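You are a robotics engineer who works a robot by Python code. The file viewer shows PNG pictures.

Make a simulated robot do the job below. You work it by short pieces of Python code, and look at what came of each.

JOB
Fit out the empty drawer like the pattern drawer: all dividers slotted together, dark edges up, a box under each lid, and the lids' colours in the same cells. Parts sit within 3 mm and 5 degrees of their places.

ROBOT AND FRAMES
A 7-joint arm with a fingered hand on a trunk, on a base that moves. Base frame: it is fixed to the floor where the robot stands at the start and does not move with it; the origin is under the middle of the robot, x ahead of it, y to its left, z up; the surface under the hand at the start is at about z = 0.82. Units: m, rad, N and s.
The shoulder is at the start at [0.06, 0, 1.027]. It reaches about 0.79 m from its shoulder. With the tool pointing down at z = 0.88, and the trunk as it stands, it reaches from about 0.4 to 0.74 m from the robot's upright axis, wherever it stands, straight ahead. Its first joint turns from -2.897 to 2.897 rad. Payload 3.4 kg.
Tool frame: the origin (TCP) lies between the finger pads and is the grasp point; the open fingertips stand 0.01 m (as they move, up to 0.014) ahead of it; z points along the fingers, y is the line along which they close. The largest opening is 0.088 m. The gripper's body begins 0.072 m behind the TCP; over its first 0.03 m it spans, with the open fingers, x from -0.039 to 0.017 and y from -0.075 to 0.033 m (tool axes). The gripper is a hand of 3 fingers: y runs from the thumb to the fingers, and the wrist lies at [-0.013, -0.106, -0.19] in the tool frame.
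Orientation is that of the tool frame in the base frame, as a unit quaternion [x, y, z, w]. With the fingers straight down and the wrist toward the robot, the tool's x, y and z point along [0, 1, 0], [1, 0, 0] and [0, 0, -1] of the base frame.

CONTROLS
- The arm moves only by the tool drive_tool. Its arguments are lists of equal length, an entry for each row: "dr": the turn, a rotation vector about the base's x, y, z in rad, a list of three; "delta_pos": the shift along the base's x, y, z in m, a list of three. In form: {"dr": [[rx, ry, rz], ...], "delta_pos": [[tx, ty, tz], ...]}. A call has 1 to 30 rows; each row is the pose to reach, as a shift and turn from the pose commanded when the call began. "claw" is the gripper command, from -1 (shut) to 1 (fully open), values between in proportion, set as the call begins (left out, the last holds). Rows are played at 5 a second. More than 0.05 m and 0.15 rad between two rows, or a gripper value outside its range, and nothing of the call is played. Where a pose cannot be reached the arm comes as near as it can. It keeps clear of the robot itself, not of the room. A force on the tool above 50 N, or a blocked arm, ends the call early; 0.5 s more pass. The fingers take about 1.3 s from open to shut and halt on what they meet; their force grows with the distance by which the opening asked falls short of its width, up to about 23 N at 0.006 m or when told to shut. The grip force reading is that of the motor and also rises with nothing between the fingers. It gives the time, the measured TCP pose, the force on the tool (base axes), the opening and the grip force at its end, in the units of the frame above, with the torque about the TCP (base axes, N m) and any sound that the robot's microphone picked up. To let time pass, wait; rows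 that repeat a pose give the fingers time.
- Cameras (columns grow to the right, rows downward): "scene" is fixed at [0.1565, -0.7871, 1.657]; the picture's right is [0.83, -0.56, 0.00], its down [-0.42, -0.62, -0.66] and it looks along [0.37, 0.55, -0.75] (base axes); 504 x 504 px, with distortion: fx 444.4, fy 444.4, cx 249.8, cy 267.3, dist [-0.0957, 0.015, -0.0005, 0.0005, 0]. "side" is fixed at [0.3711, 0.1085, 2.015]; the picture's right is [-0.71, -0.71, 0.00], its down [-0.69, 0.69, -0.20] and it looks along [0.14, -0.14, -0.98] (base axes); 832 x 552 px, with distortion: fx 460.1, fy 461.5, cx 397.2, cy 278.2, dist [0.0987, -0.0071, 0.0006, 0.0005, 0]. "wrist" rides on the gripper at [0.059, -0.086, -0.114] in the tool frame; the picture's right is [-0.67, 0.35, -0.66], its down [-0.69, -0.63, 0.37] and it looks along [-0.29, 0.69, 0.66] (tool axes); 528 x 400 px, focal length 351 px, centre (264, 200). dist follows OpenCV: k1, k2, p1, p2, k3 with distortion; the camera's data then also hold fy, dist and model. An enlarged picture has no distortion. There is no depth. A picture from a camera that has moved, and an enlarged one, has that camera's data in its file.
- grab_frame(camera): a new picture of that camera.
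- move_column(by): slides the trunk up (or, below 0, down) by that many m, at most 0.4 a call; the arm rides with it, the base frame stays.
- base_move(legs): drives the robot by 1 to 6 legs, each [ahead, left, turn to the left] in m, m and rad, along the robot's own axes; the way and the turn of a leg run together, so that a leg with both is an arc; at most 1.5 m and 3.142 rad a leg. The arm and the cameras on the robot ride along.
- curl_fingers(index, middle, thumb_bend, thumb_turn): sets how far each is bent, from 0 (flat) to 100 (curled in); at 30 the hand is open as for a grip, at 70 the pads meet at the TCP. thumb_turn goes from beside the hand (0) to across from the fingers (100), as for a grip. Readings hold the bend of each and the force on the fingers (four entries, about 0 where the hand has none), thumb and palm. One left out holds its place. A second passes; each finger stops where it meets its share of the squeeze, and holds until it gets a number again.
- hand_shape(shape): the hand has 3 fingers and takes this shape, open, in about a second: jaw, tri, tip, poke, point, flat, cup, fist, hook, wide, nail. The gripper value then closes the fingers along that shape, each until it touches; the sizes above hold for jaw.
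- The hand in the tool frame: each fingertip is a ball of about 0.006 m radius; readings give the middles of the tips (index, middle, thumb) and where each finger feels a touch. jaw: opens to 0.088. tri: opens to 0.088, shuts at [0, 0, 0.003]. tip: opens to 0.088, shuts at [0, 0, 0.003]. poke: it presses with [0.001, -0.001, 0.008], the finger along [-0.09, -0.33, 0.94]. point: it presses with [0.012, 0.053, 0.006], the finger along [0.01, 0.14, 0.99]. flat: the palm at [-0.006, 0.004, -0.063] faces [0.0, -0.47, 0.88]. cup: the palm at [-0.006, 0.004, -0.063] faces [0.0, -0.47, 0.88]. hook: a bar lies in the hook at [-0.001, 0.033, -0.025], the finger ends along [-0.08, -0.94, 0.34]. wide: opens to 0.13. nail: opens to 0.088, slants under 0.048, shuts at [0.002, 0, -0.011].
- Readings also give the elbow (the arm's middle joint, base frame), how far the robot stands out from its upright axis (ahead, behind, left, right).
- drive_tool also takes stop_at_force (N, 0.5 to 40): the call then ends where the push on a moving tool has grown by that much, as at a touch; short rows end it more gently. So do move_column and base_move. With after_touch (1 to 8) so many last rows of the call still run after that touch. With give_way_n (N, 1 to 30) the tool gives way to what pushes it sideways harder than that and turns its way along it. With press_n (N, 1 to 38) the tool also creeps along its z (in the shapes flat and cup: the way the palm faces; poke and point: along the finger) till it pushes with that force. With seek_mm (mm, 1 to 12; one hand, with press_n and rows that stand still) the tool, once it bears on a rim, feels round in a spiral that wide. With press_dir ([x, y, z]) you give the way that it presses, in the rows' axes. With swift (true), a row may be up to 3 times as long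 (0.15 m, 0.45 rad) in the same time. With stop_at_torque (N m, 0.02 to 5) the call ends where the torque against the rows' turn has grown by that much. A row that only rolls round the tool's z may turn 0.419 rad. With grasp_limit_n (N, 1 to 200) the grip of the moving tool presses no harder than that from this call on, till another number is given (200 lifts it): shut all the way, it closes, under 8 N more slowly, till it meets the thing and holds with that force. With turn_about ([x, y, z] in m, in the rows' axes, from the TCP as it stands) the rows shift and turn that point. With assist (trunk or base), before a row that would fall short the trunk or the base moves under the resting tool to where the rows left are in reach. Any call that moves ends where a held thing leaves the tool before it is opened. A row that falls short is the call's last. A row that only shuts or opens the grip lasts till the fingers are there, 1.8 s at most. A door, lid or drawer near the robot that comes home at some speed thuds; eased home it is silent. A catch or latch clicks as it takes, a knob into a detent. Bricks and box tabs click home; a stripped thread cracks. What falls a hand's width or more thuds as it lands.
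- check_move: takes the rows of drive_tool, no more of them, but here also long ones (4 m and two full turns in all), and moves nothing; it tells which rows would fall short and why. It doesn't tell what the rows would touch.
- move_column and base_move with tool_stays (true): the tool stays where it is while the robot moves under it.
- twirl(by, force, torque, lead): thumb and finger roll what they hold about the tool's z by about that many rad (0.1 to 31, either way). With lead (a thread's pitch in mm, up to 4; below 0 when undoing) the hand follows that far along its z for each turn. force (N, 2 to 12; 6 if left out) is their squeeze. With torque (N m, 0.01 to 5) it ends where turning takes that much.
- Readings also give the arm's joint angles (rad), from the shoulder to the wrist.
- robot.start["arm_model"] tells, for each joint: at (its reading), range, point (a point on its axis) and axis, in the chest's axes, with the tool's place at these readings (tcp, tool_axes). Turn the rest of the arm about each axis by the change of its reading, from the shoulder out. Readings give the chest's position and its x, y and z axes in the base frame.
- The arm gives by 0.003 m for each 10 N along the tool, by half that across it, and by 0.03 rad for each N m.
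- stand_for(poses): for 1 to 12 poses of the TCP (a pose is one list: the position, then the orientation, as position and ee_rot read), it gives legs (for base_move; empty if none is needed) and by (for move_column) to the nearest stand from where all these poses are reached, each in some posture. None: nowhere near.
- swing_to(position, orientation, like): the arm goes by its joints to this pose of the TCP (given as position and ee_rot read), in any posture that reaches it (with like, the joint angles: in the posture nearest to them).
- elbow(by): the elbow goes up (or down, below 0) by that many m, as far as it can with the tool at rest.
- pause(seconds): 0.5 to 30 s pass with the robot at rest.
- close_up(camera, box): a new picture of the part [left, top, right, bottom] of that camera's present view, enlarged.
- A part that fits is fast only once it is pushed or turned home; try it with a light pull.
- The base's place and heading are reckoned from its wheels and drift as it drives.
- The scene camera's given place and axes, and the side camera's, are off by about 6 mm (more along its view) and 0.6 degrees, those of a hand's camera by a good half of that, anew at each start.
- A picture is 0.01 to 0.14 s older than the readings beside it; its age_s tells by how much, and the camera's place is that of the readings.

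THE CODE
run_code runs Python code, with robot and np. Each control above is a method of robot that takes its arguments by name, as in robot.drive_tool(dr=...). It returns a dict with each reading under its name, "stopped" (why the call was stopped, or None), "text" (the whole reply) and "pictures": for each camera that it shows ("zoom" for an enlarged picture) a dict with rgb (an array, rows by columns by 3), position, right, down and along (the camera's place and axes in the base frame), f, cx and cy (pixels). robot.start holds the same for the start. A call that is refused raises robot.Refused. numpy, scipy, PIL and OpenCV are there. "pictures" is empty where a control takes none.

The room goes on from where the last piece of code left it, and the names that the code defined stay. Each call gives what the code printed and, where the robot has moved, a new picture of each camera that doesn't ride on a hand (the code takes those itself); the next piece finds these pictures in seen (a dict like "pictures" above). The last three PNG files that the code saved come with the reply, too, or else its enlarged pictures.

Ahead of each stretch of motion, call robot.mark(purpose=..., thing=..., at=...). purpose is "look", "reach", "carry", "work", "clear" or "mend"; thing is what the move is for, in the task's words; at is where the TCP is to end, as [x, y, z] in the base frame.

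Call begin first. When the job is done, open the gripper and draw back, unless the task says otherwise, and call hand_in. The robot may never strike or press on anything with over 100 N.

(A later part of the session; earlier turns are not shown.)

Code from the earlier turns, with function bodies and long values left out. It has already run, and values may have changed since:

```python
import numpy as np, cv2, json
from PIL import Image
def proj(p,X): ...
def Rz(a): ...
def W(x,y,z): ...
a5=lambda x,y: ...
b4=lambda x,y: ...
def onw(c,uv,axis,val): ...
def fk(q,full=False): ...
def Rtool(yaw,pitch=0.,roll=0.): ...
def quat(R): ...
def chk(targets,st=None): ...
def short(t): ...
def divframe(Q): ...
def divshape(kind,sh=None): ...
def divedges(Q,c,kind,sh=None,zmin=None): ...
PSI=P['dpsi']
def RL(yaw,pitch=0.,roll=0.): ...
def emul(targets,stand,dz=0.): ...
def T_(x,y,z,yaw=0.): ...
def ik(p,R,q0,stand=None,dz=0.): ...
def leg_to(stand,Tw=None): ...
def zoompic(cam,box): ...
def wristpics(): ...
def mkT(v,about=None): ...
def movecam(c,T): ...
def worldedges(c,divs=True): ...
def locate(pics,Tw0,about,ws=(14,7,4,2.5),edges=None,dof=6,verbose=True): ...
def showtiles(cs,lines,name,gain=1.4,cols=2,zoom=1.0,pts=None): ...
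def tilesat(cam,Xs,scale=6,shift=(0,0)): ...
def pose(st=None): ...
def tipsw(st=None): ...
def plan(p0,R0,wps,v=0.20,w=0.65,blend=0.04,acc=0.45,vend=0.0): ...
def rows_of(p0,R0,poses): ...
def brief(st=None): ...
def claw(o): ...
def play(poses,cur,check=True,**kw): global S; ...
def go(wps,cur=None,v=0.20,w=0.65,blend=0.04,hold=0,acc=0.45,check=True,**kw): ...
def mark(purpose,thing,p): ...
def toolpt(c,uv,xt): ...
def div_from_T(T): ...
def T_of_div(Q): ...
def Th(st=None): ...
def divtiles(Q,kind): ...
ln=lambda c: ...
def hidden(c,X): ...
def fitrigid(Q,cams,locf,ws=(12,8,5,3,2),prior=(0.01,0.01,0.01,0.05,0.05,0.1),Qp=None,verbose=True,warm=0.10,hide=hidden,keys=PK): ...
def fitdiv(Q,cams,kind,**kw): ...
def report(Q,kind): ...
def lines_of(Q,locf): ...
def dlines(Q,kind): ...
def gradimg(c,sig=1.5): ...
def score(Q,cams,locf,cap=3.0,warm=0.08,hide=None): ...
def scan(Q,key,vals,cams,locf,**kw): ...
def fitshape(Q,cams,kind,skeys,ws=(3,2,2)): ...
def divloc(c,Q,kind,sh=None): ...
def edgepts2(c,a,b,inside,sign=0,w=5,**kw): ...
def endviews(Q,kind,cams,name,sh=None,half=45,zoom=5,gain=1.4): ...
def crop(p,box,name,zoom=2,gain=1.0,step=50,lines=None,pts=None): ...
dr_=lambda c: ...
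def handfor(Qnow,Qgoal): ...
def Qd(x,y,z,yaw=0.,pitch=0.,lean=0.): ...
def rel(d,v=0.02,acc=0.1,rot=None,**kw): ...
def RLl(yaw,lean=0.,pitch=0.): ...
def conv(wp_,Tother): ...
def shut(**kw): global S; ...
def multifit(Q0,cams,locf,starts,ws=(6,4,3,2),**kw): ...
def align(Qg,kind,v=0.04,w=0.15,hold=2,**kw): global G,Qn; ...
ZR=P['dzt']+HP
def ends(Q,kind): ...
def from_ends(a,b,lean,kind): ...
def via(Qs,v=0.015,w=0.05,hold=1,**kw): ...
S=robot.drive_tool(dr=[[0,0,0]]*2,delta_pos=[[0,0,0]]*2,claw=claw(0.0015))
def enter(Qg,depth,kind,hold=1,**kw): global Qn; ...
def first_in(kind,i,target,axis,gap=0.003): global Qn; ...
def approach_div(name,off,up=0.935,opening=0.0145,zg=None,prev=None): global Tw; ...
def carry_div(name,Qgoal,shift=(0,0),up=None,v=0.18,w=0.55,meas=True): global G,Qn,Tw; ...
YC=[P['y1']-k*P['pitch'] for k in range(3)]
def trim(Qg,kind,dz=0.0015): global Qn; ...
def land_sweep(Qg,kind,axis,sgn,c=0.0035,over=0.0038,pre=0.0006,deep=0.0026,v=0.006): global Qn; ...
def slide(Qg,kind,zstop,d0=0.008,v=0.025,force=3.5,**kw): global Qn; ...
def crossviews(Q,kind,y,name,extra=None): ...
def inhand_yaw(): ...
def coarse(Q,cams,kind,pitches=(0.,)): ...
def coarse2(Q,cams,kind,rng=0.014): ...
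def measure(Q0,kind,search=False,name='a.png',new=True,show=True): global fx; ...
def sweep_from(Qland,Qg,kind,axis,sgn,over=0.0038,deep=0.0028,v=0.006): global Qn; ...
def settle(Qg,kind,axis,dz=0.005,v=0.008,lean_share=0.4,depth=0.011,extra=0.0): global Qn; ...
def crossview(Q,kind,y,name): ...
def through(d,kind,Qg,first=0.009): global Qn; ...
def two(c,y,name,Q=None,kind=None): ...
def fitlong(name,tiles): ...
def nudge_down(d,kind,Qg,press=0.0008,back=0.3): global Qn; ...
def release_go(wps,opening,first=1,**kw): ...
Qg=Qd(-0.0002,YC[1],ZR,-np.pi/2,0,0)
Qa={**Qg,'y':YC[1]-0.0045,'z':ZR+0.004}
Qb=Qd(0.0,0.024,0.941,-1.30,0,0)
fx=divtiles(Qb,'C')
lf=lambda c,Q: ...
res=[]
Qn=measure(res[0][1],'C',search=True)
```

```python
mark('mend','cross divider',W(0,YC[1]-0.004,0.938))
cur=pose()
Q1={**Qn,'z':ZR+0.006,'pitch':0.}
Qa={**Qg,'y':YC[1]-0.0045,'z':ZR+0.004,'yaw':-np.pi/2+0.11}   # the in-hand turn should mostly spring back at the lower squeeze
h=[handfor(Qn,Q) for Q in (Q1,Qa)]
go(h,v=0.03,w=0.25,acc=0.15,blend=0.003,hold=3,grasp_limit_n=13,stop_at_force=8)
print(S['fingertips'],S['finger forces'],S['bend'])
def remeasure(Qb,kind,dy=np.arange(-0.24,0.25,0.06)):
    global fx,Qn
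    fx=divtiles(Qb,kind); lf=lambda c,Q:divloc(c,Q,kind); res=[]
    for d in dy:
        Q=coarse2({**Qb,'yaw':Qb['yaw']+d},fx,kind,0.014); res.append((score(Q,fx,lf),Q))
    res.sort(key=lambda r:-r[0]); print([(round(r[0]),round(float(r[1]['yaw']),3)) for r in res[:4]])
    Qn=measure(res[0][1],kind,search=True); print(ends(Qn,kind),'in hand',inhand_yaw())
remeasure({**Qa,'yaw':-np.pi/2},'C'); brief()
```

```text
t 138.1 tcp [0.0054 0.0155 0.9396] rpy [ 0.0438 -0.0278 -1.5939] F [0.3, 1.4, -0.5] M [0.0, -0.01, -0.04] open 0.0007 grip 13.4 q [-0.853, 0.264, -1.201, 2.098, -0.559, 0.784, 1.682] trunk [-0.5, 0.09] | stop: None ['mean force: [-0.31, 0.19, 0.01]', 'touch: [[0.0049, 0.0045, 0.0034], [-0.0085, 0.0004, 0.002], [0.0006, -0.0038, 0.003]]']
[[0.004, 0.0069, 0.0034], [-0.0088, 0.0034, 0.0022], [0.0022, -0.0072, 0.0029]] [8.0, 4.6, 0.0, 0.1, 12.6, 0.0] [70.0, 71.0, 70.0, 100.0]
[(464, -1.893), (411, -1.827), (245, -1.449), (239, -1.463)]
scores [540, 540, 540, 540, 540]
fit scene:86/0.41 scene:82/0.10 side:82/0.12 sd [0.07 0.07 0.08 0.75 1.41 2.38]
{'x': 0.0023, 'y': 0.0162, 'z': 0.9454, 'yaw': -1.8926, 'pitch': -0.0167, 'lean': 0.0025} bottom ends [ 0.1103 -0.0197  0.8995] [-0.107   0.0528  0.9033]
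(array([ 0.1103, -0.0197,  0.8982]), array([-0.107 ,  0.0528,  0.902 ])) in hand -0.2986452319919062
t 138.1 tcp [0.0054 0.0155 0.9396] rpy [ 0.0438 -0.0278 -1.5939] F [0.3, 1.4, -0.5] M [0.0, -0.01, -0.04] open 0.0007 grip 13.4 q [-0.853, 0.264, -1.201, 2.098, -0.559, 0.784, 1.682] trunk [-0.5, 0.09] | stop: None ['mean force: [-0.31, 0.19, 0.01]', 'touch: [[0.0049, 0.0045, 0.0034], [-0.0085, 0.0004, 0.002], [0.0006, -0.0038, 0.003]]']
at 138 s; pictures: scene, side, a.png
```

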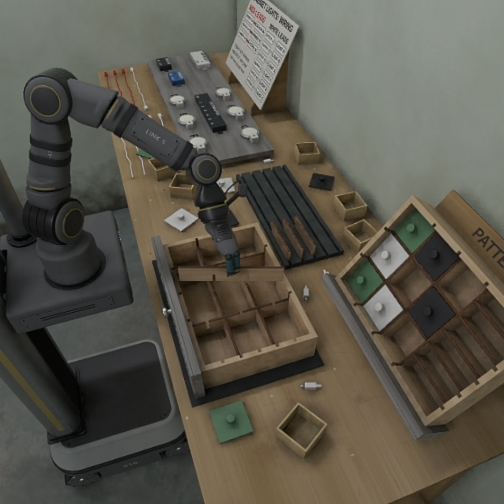

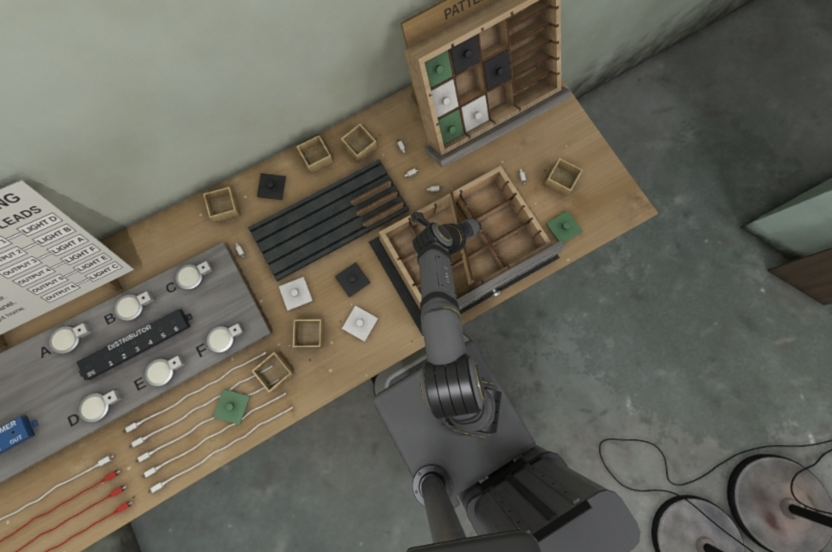

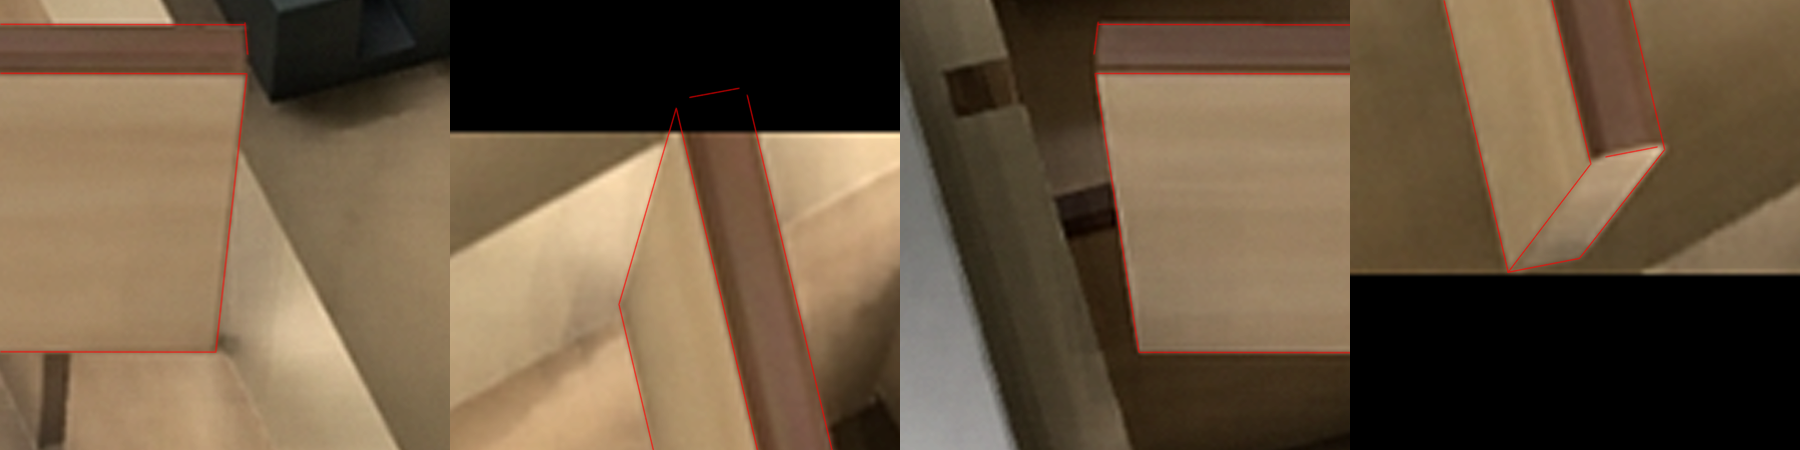

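```python
def slope():
    t=S['touch']; 
    try: return round(float(np.arctan2(t[0][1]-t[1][1],t[0][0]-t[1][0])),3)
    except Exception: return None
for i in range(4):
    S=robot.pause(seconds=0.5); print(S['time_s'],slope(),S['touch'],S['fingertips'],S['finger forces'],S['bend'],S['opening'])
remeasure({**Qa,'yaw':-np.pi/2-0.15},'C')
```

```text
138.6 0.063 [[0.0032, 0.0025, 0.0028], [-0.0095, 0.0017, 0.0027], [0.0, -0.0031, 0.003]] [[0.004, 0.0069, 0.0034], [-0.0094, 0.005, 0.003], [0.0001, -0.0068, 0.0017]] [7.8, 5.0, 0.0, 0.1, 12.9, 0.0] [70.0, 70.0, 70.0, 100.0] 0.0012
139.1 0.143 [[0.0035, 0.003, 0.0029], [-0.0083, 0.0013, 0.0031], [-0.0016, -0.0031, 0.0031]] [[0.004, 0.0069, 0.0034], [-0.0091, 0.0058, 0.0041], [-0.0008, -0.0067, 0.0033]] [7.1, 5.6, 0.0, 0.0, 12.7, 0.0] [70.0, 70.0, 70.0, 100.0] 0.0009
139.7 0.192 [[0.0036, 0.0035, 0.0027], [-0.0077, 0.0013, 0.0029], [-0.0015, -0.0042, 0.0032]] [[0.004, 0.0069, 0.0034], [-0.0091, 0.0058, 0.0041], [-0.0008, -0.0067, 0.0033]] [7.1, 5.7, 0.0, 0.0, 12.8, 0.0] [70.0, 70.0, 70.0, 100.0] 0.0007
140.2 0.232 [[0.0037, 0.0037, 0.0033], [-0.0073, 0.0011, 0.0035], [-0.0008, -0.0047, 0.0023]] [[0.004, 0.0069, 0.0034], [-0.0091, 0.0058, 0.0041], [-0.0008, -0.0067, 0.0033]] [7.0, 5.7, 0.1, 0.1, 12.8, 0.0] [70.0, 70.0, 70.0, 100.0] 0.0007
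[(363, -1.725), (362, -1.724), (362, -1.724), (359, -1.724)]
scores [574, 574, 574, 574, 574]
fit scene:97/0.23 scene:85/0.16 side:96/0.11 sd [0.06 0.06 0.08 0.72 1.37 2.45]
{'x': 0.001, 'y': 0.0154, 'z': 0.9452, 'yaw': -1.7238, 'pitch': 0.0273, 'lean': 0.0337} bottom ends [ 0.1156 -0.0009  0.9044] [-0.1107  0.0342  0.8981]
(array([ 0.1156, -0.0009,  0.9031]), array([-0.1107,  0.0342,  0.8968])) in hand -0.12981518122604574
at 140 s; pictures: scene, side, a.png
```

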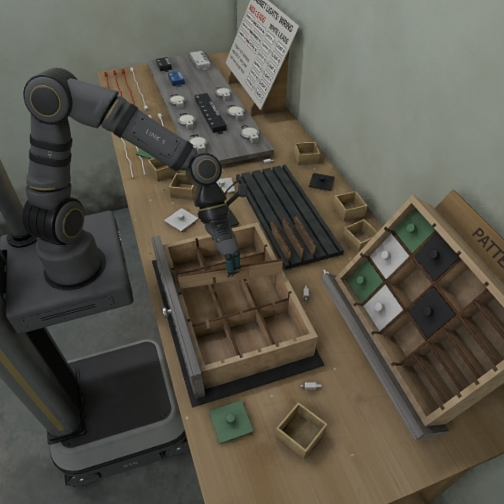

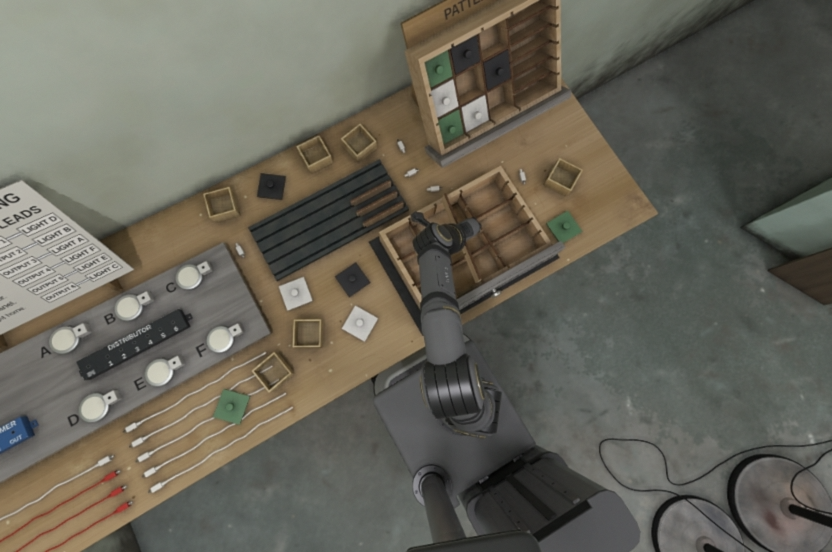

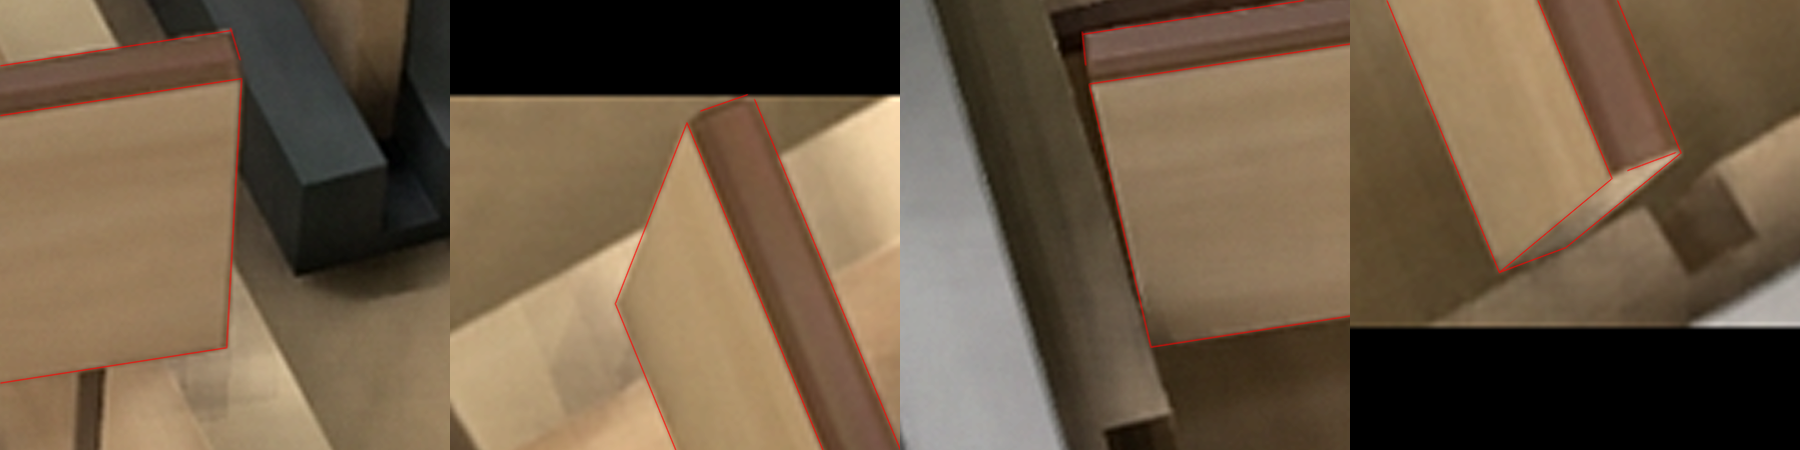

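```python
mark('carry','cross divider',W(0,YC[1],0.868))
Qa=Qd(0.0002,0.0178,ZR+0.0008,-np.pi/2+0.008,0.03,0.0)
via([Qa],v=0.012,w=0.12,hold=2,stop_at_force=6)
print(slope(),S['finger forces'])
remeasure(Qa,'C'); brief()
```

```text
t 142.3 tcp [0.0046 0.0193 0.938 ] rpy [ 0.0412 -0.0566 -1.4335] F [-0.4, -0.3, -0.1] M [-0.01, 0.02, 0.0] open 0.0007 grip 12.5 q [-0.995, 0.18, -1.314, 2.185, -0.728, 0.693, 1.691] trunk [-0.5, 0.09] | stop: None ['mean force: [0.24, 0.1, -0.24]', 'touch: [[0.0038, 0.0029, 0.0027], [-0.0079, 0.0009, 0.003], [-0.0012, -0.0034, 0.0043]]']
[[0.004, 0.0069, 0.0034], [-0.0091, 0.0058, 0.0041], [-0.0008, -0.0067, 0.0033]]
0.169 [7.5, 5.3, 0.0, 0.0, 13.2, 0.1]
[(545, -1.585), (544, -1.585), (541, -1.584), (538, -1.584)]
scores [557, 557, 557, 557, 557]
fit scene:87/0.19 scene:75/0.24 side:92/0.11 sd [0.07 0.06 0.08 0.7  1.42 2.55]
{'x': -0.0001, 'y': 0.0177, 'z': 0.9431, 'yaw': -1.5846, 'pitch': 0.0313, 'lean': 0.01} bottom ends [0.1158 0.0166 0.9027] [-0.1132  0.0198  0.8955]
(array([0.1158, 0.0166, 0.9014]), array([-0.1132,  0.0198,  0.8942])) in hand -0.15114001987631753
t 142.3 tcp [0.0046 0.0193 0.938 ] rpy [ 0.0412 -0.0566 -1.4335] F [-0.4, -0.3, -0.1] M [-0.01, 0.02, 0.0] open 0.0007 grip 12.5 q [-0.995, 0.18, -1.314, 2.185, -0.728, 0.693, 1.691] trunk [-0.5, 0.09] | stop: None ['mean force: [0.24, 0.1, -0.24]', 'touch: [[0.0038, 0.0029, 0.0027], [-0.0079, 0.0009, 0.003], [-0.0012, -0.0034, 0.0043]]']
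at 142 s; pictures: scene, side, a.png
```

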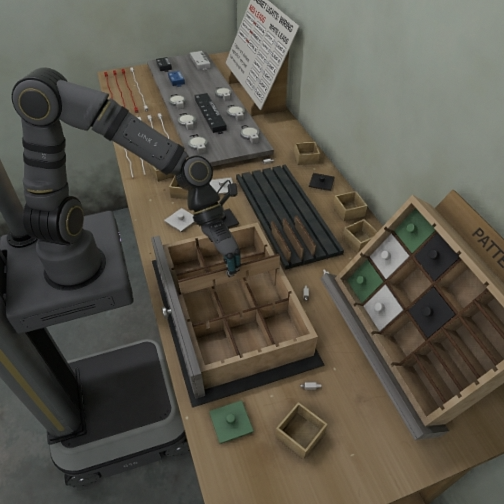

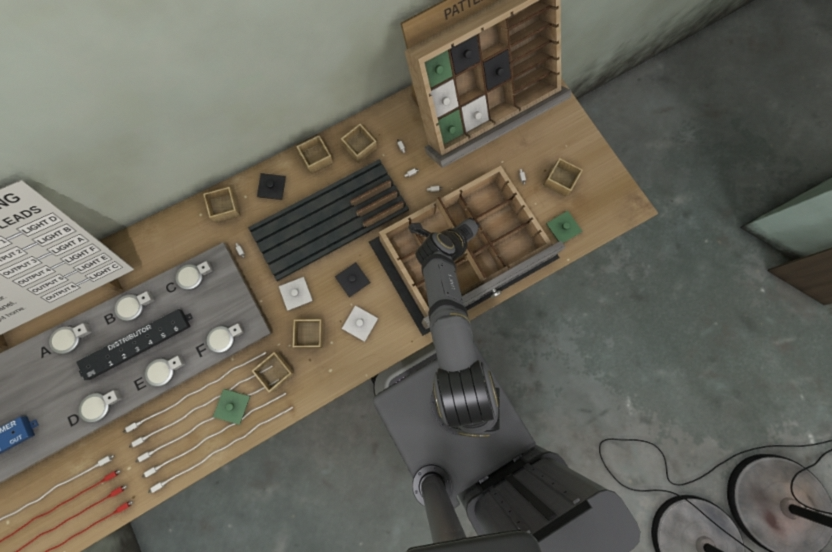

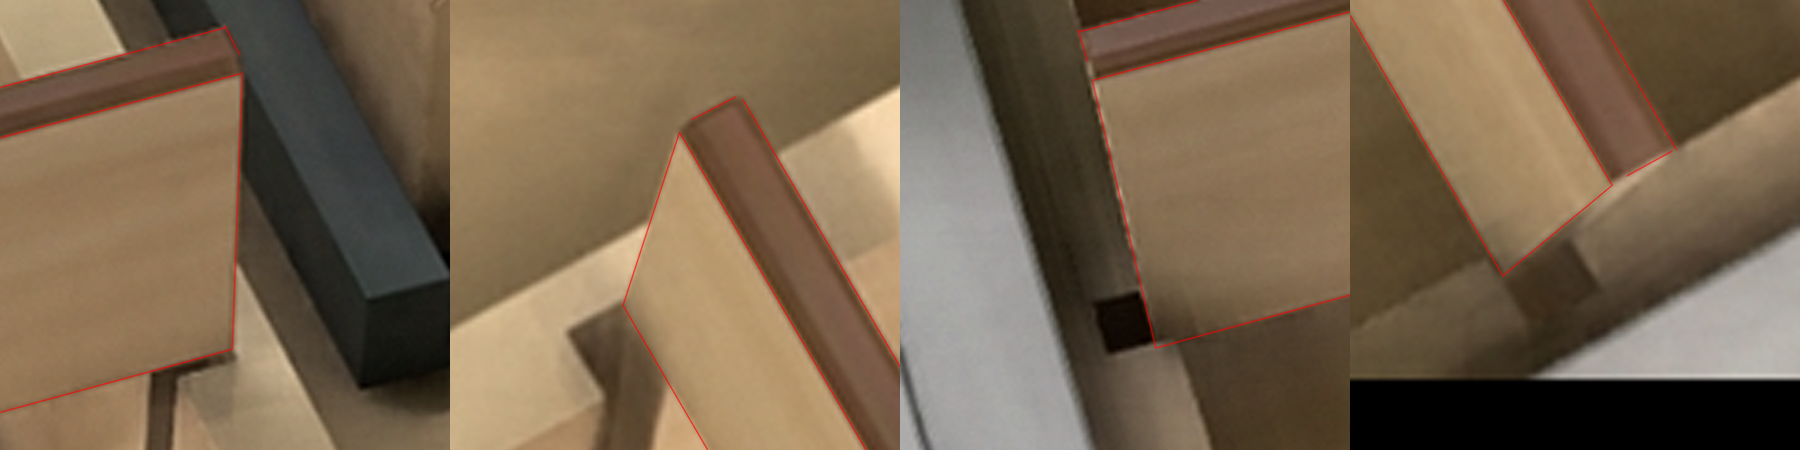

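```python
Q1=Qd(-0.0007,0.0182,ZR-0.002,Qn['yaw'],0.012,0.01)
Q2=Qd(-0.0004,0.0214,ZR-0.004,-np.pi/2+0.012,-0.004,0.0)
cur=pose(); h=[handfor(Qn,Q) for Q in (Q1,Q2)]
play(plan(*cur,[h[0]],v=0.012,w=0.06,acc=0.1)+plan(*h[0],[h[1]],v=0.005,w=0.04,acc=0.05)+[h[1]],cur,stop_at_force=7)
print(slope(),S['finger forces'])
remeasure(Q2,'C',dy=[-0.06,0,0.06]); brief()
```

```text
t 144.6 tcp [0.0046 0.022  0.9336] rpy [ 0.0047 -0.0609 -1.4103] F [-0.5, -0.7, -0.8] M [-0.03, -0.04, -0.04] open 0.0006 grip 12.9 q [-0.96, 0.218, -1.269, 2.18, -0.695, 0.691, 1.651] trunk [-0.5, 0.09] | stop: None ['touch: [[0.0037, 0.0021, 0.0032], [-0.0087, 0.0009, 0.0027], [-0.0011, -0.0046, 0.0035]]']
0.096 [7.9, 5.5, 0.0, 0.0, 12.9, 0.1]
[(441, -1.57), (429, -1.568), (427, -1.57)]
scores [589, 589, 589, 589, 589]
fit scene:95/0.20 scene:84/0.17 side:89/0.11 sd [0.07 0.06 0.08 0.73 1.39 2.37]
{'x': -0.0, 'y': 0.0222, 'z': 0.9375, 'yaw': -1.5699, 'pitch': 0.0069, 'lean': -0.0419} bottom ends [0.1148 0.0205 0.8943] [-0.1143  0.0202  0.8928]
(array([0.1148, 0.0204, 0.893 ]), array([-0.1143,  0.0201,  0.8915])) in hand -0.1595929038931898
t 144.6 tcp [0.0046 0.022  0.9336] rpy [ 0.0047 -0.0609 -1.4103] F [-0.5, -0.7, -0.8] M [-0.03, -0.04, -0.04] open 0.0006 grip 12.9 q [-0.96, 0.218, -1.269, 2.18, -0.695, 0.691, 1.651] trunk [-0.5, 0.09] | stop: None ['touch: [[0.0037, 0.0021, 0.0032], [-0.0087, 0.0009, 0.0027], [-0.0011, -0.0046, 0.0035]]']
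at 145 s; pictures: scene, side, a.png
```

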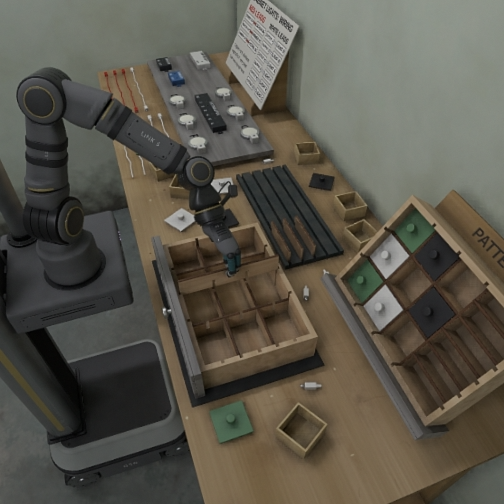

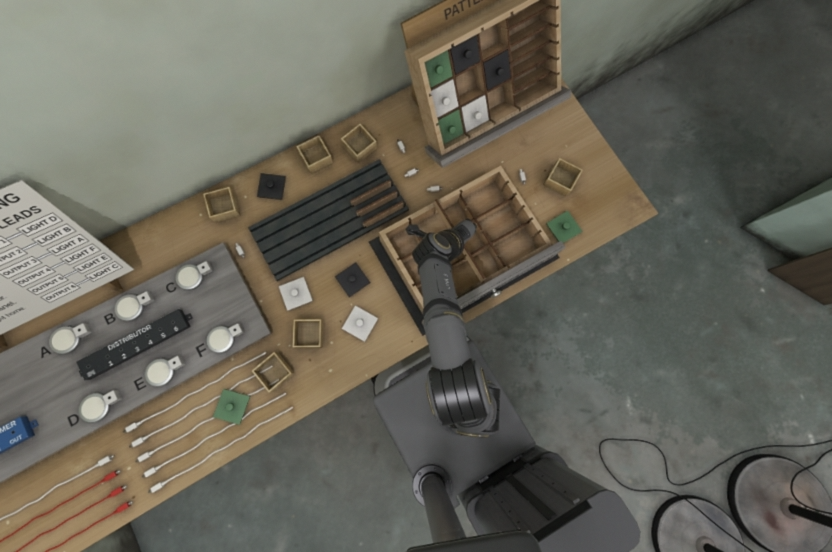

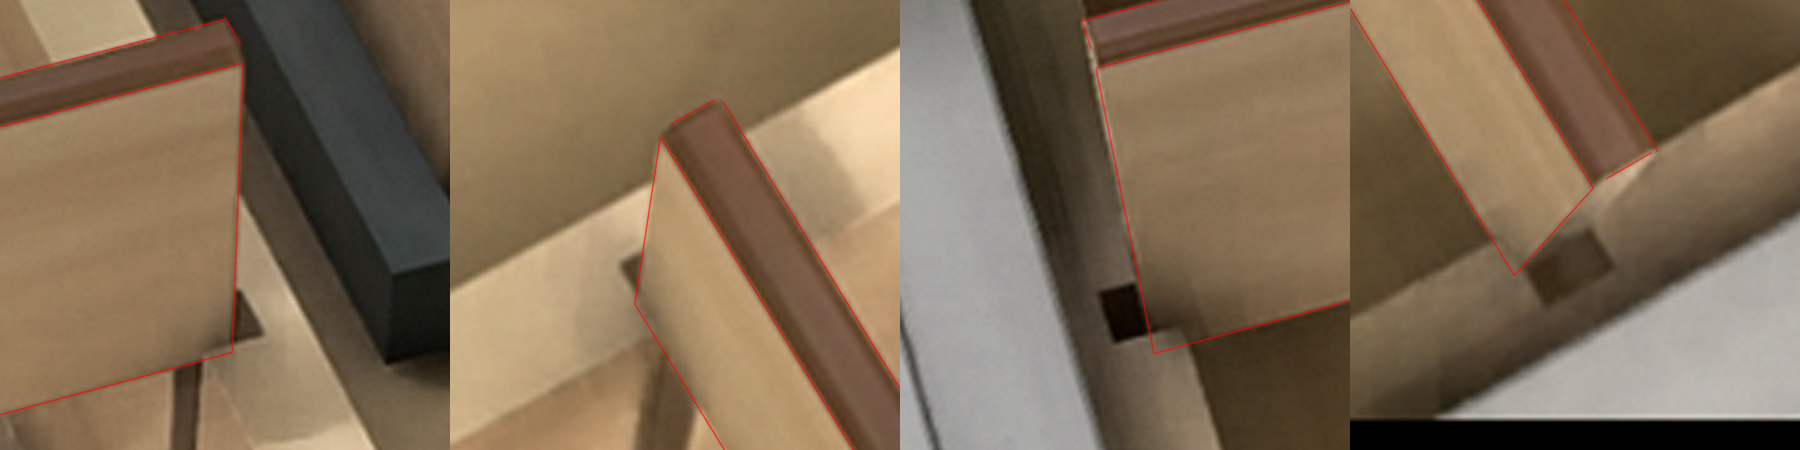

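```python
Qg=Qd(-0.0002,YC[1],ZR,-np.pi/2,0,0)
settle(Qg,'C',1,dz=0.012)
ok=abs(Qn['pitch'])<0.03 and Qn['z']<ZR-0.012
if ok: slide(Qg,'C',0.9025)
brief()
```

```text
t 146.9 tcp [0.0042 0.02   0.9214] rpy [-0.002  -0.0493 -1.4102] F [0.3, 0.0, 0.5] M [0.01, -0.03, -0.01] open 0.0006 grip 13.4 q [-0.894, 0.264, -1.222, 2.187, -0.646, 0.644, 1.623] trunk [-0.5, 0.09] | stop: None ['touch: [[0.0034, 0.0031, 0.0035], [-0.0085, 0.0011, 0.0039], [-0.0001, -0.0039, 0.0029]]']
scores [578, 578, 578, 578, 578]
fit scene:89/0.19 scene:69/0.07 side:85/0.13 sd [0.06 0.06 0.08 0.72 1.38 2.3 ]
{'x': -0.0004, 'y': 0.0203, 'z': 0.9259, 'yaw': -1.5678, 'pitch': -0.0226, 'lean': -0.0057} bottom ends [0.1132 0.0204 0.8794] [-0.1159  0.0197  0.8845]
(array([0.1131, 0.0204, 0.8781]), array([-0.1159,  0.0197,  0.8832]))
t 148.8 tcp [0.0047 0.0195 0.8968] rpy [ 0.024  -0.0478 -1.4108] F [0.1, 0.0, -0.3] M [0.03, -0.04, -0.03] open 0.0006 grip 12.6 q [-0.827, 0.347, -1.168, 2.217, -0.607, 0.532, 1.653] trunk [-0.5, 0.09] | stop: None ['touch: [[0.0042, 0.0032, 0.0031], [-0.0083, 0.0014, 0.0024], [-0.0013, -0.0039, 0.0039]]']
scores [491, 490, 490, 490, 490]
fit scene:75/0.29 scene:58/0.30 side:70/0.14 sd [0.11 0.06 0.1  0.83 1.57 2.93]
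{'x': 0.0005, 'y': 0.0197, 'z': 0.9022, 'yaw': -1.57, 'pitch': 0.0003, 'lean': 0.002} bottom ends [0.1151 0.0199 0.8583] [-0.114   0.0197  0.8582]
(array([0.1151, 0.0199, 0.857 ]), array([-0.114 ,  0.0197,  0.8569]))
t 148.8 tcp [0.0047 0.0195 0.8968] rpy [ 0.024  -0.0478 -1.4108] F [0.1, 0.0, -0.3] M [0.03, -0.04, -0.03] open 0.0006 grip 12.6 q [-0.827, 0.347, -1.168, 2.217, -0.607, 0.532, 1.653] trunk [-0.5, 0.09] | stop: None ['touch: [[0.0042, 0.0032, 0.0031], [-0.0083, 0.0014, 0.0024], [-0.0013, -0.0039, 0.0039]]']
at 149 s; pictures: scene, side, a.png
```

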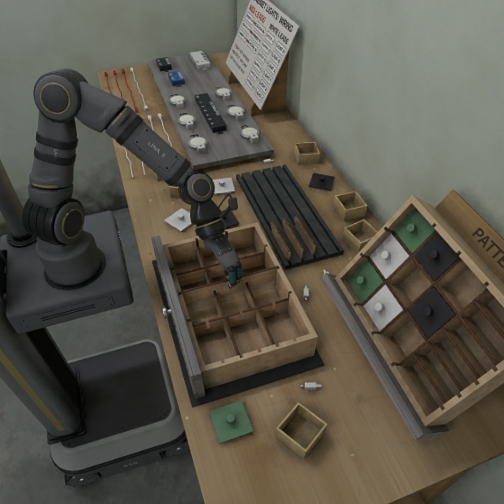

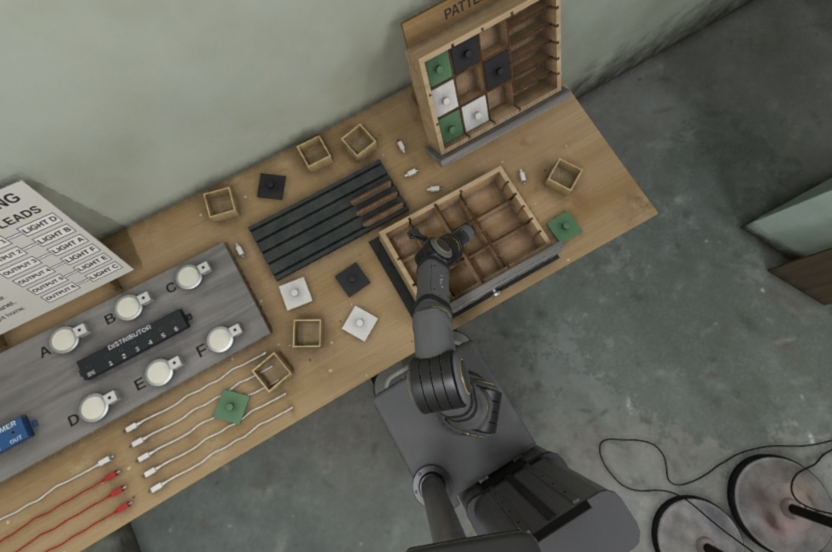

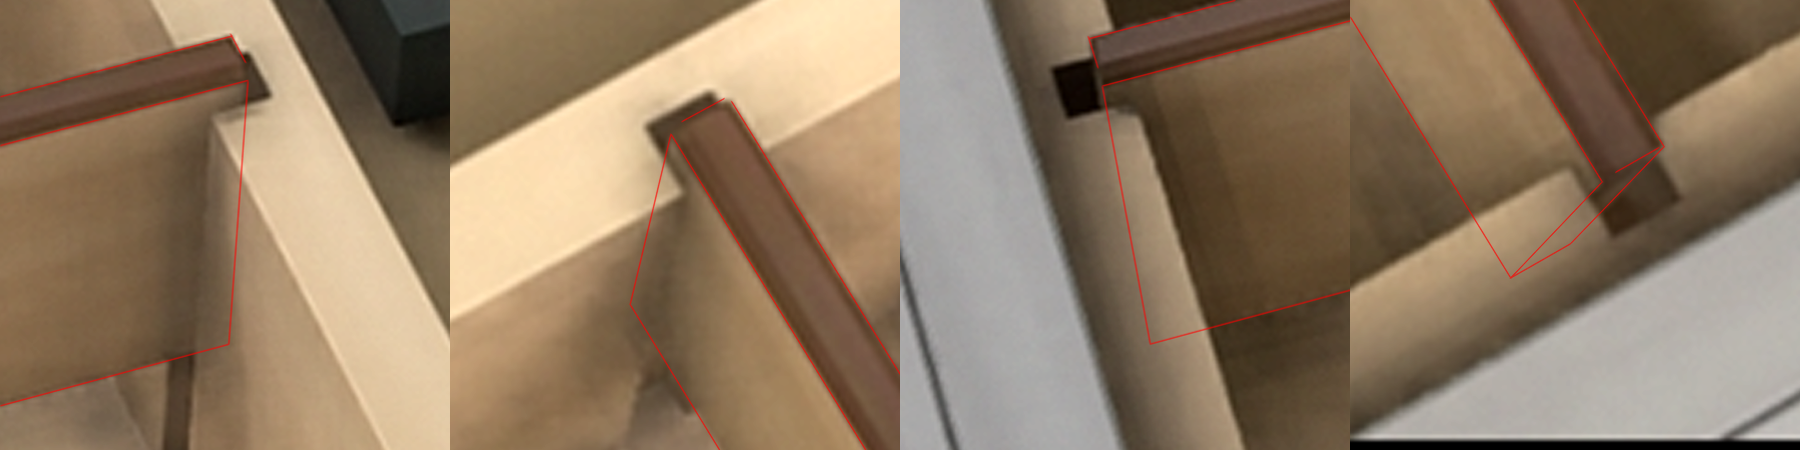

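```python
through([-0.0008,0.0002],'C',Qg); brief()
```

```text
t 150.5 tcp [0.0045 0.0196 0.8932] rpy [ 0.024  -0.0478 -1.4108] F [-0.3, -1.1, 1.8] M [0.01, 0.02, 0.01] open 0.0007 grip 13.4 q [-0.822, 0.361, -1.162, 2.225, -0.604, 0.517, 1.66] trunk [-0.5, 0.09] | stop: stopped in row 6: the force on the tool changed by as much as was asked; the commanded pose now lies on the row's line, as far along as the tool got ['touch: [[0.004, 0.003, 0.0034], [-0.0077, 0.0012, 0.0029], [-0.0019, -0.0037, 0.0028]]', "stopped in row 6: the force on the tool changed by as much as was asked; the commanded pose now lies on the row's line, as far along as the tool got"]
scores [479, 479, 479, 478, 459]
fit scene:69/0.21 scene:63/0.16 side:65/0.11 sd [0.1  0.06 0.09 0.8  1.48 2.62]
{'x': 0.0002, 'y': 0.0202, 'z': 0.8981, 'yaw': -1.5697, 'pitch': -0.0008, 'lean': -0.0091} bottom ends [0.1147 0.0199 0.854 ] [-0.1144  0.0197  0.8541]
(array([0.1147, 0.0199, 0.8527]), array([-0.1144,  0.0197,  0.8528]))
t 150.5 tcp [0.0045 0.0196 0.8932] rpy [ 0.024  -0.0478 -1.4108] F [-0.3, -1.1, 1.8] M [0.01, 0.02, 0.01] open 0.0007 grip 13.4 q [-0.822, 0.361, -1.162, 2.225, -0.604, 0.517, 1.66] trunk [-0.5, 0.09] | stop: stopped in row 6: the force on the tool changed by as much as was asked; the commanded pose now lies on the row's line, as far along as the tool got ['touch: [[0.004, 0.003, 0.0034], [-0.0077, 0.0012, 0.0029], [-0.0019, -0.0037, 0.0028]]', "stopped in row 6: the force on the tool changed by as much as was asked; the commanded pose now lies on the row's line, as far along as the tool got"]
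at 150 s; pictures: scene, side, a.png
```

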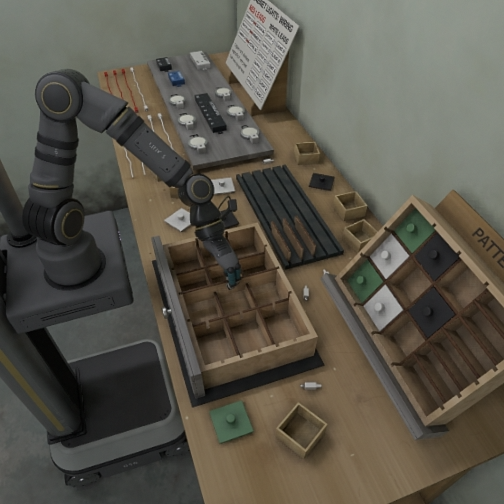

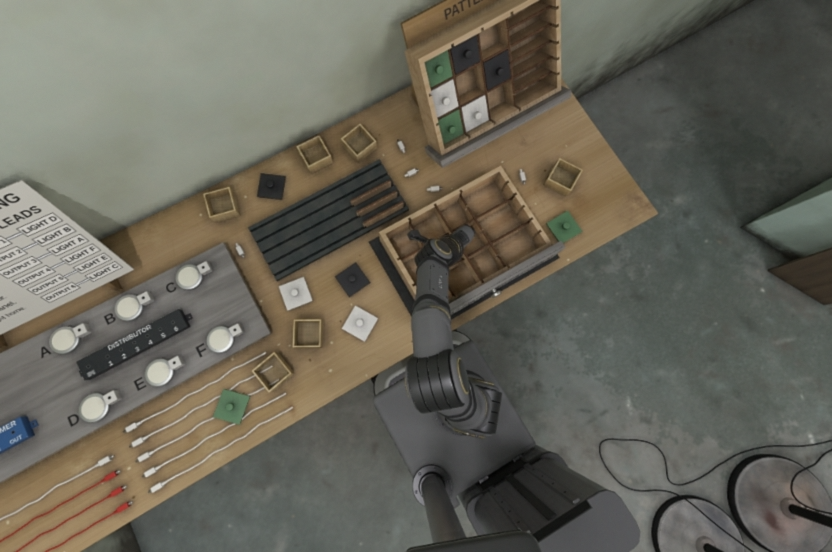

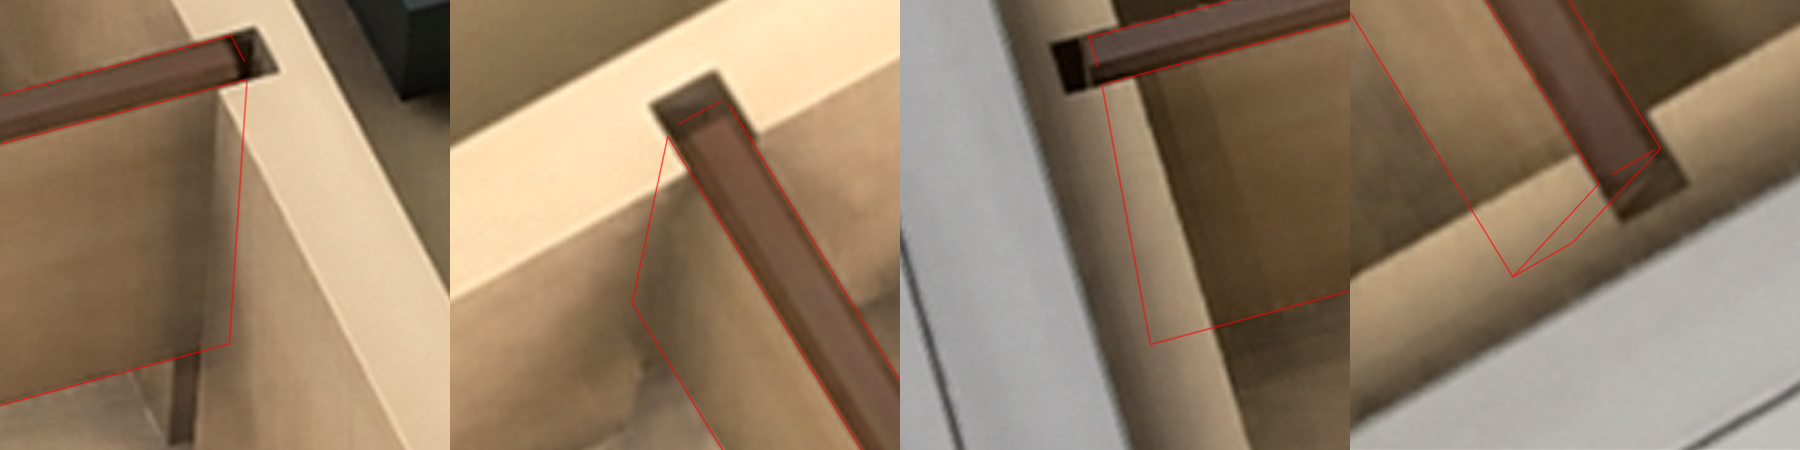

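```python
def rectify(c,cx,cy,z,hx,hy,res=0.0001,gain=1.5):
    """top view in the drawer frame at height z: up = +x, left = +y"""
    xs=cx+hx-np.arange(0,2*hx,res); ys=cy+hy-np.arange(0,2*hy,res)
    Yg,Xg=np.meshgrid(ys,xs); o=W(0,0,z); R=Rz(PSI)
    pts=o+Xg[...,None]*R[:,0]+Yg[...,None]*R[:,1]
    uv=proj(c,pts.reshape(-1,3)).reshape(Xg.shape+(2,)).astype(np.float32)
    im=cv2.remap(c['rgb'],uv[...,0]-0.5,uv[...,1]-0.5,cv2.INTER_CUBIC)
    return np.clip(im.astype(float)*gain,0,255).astype(np.uint8)
ims=[]
for cam in ('side','scene'):
    for sx in (1,-1):
        c=tilesat(cam,[W(sx*0.1145,0.02,0.898)])[0]
        im=rectify(c,sx*0.1145,0.02,Qn['z'],0.010,0.008,res=0.00004,gain=1.8)
        for k in range(-9,10):
            v=int((0.010-k*0.001)/0.00004); cv2.line(im,(0,v),(60 if k==0 else 25 if k%5 else 40,v),(255,255,0),1); cv2.line(im,(399,v),(399-(60 if k==0 else 25),v),(255,255,0),1)
        ims.append(im)
Image.fromarray(np.hstack(ims)).save('a.png')
```

```text
at 150 s; pictures: a.png
```

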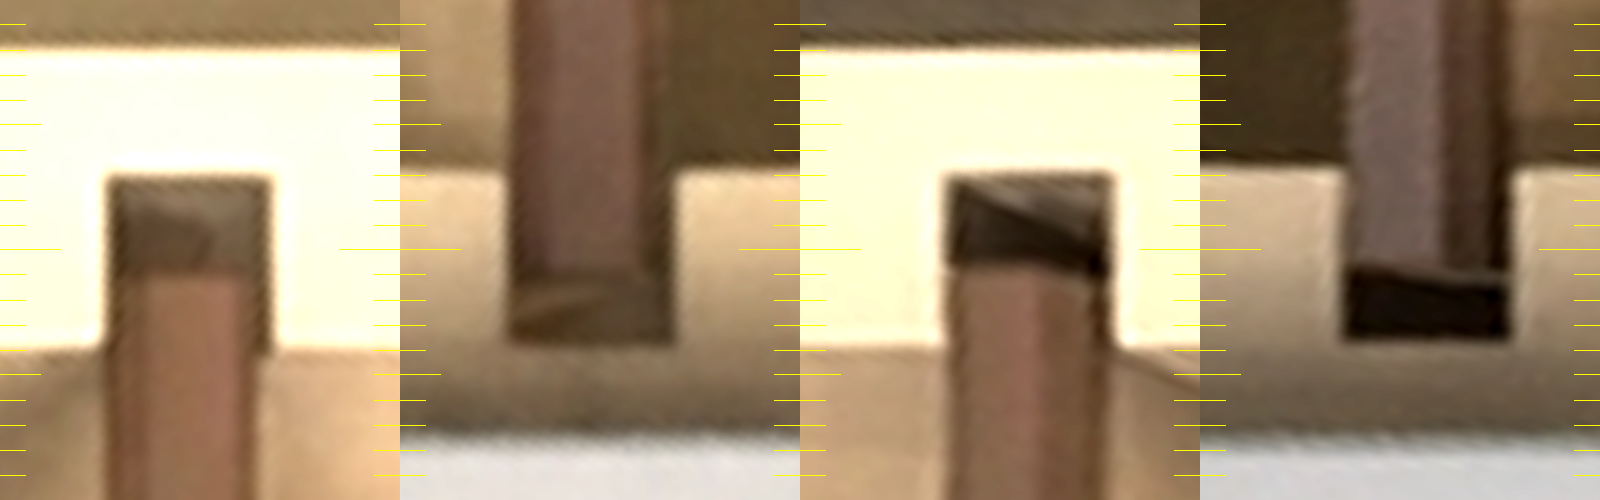

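```python
nudge_down([0.0016,0],'C',Qg); brief()
```

```text
t 154.2 tcp [0.0045 0.0203 0.8708] rpy [ 0.022  -0.0459 -1.4147] F [-2.4, 0.8, 2.2] M [0.0, -0.03, -0.02] open 0.0 grip 13.1 q [-0.754, 0.449, -1.094, 2.232, -0.56, 0.44, 1.674] trunk [-0.5, 0.09] | stop: stopped in row 14: the force on the tool changed by as much as was asked; the commanded pose now lies on the row's line, as far along as the tool got ['touch: [[0.0067, 0.0024, 0.0031], [-0.0076, 0.0008, 0.0023], [-0.0014, -0.0039, 0.0026]]', "stopped in row 14: the force on the tool changed by as much as was asked; the commanded pose now lies on the row's line, as far along as the tool got"]
scores [451, 451, 451, 451, 450]
fit scene:79/0.30 scene:59/0.31 side:56/0.12 sd [0.12 0.07 0.11 0.98 1.85 3.04]
{'x': 0.0009, 'y': 0.0199, 'z': 0.876, 'yaw': -1.5703, 'pitch': -0.0012, 'lean': -0.0001} bottom ends [0.1154 0.0199 0.8318] [-0.1137  0.0198  0.8321]
(array([0.1154, 0.0199, 0.8305]), array([-0.1137,  0.0198,  0.8308]))
t 154.2 tcp [0.0045 0.0203 0.8708] rpy [ 0.022  -0.0459 -1.4147] F [-2.4, 0.8, 2.2] M [0.0, -0.03, -0.02] open 0.0 grip 13.1 q [-0.754, 0.449, -1.094, 2.232, -0.56, 0.44, 1.674] trunk [-0.5, 0.09] | stop: stopped in row 14: the force on the tool changed by as much as was asked; the commanded pose now lies on the row's line, as far along as the tool got ['touch: [[0.0067, 0.0024, 0.0031], [-0.0076, 0.0008, 0.0023], [-0.0014, -0.0039, 0.0026]]', "stopped in row 14: the force on the tool changed by as much as was asked; the commanded pose now lies on the row's line, as far along as the tool got"]
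at 154 s; pictures: scene, side, a.png
```

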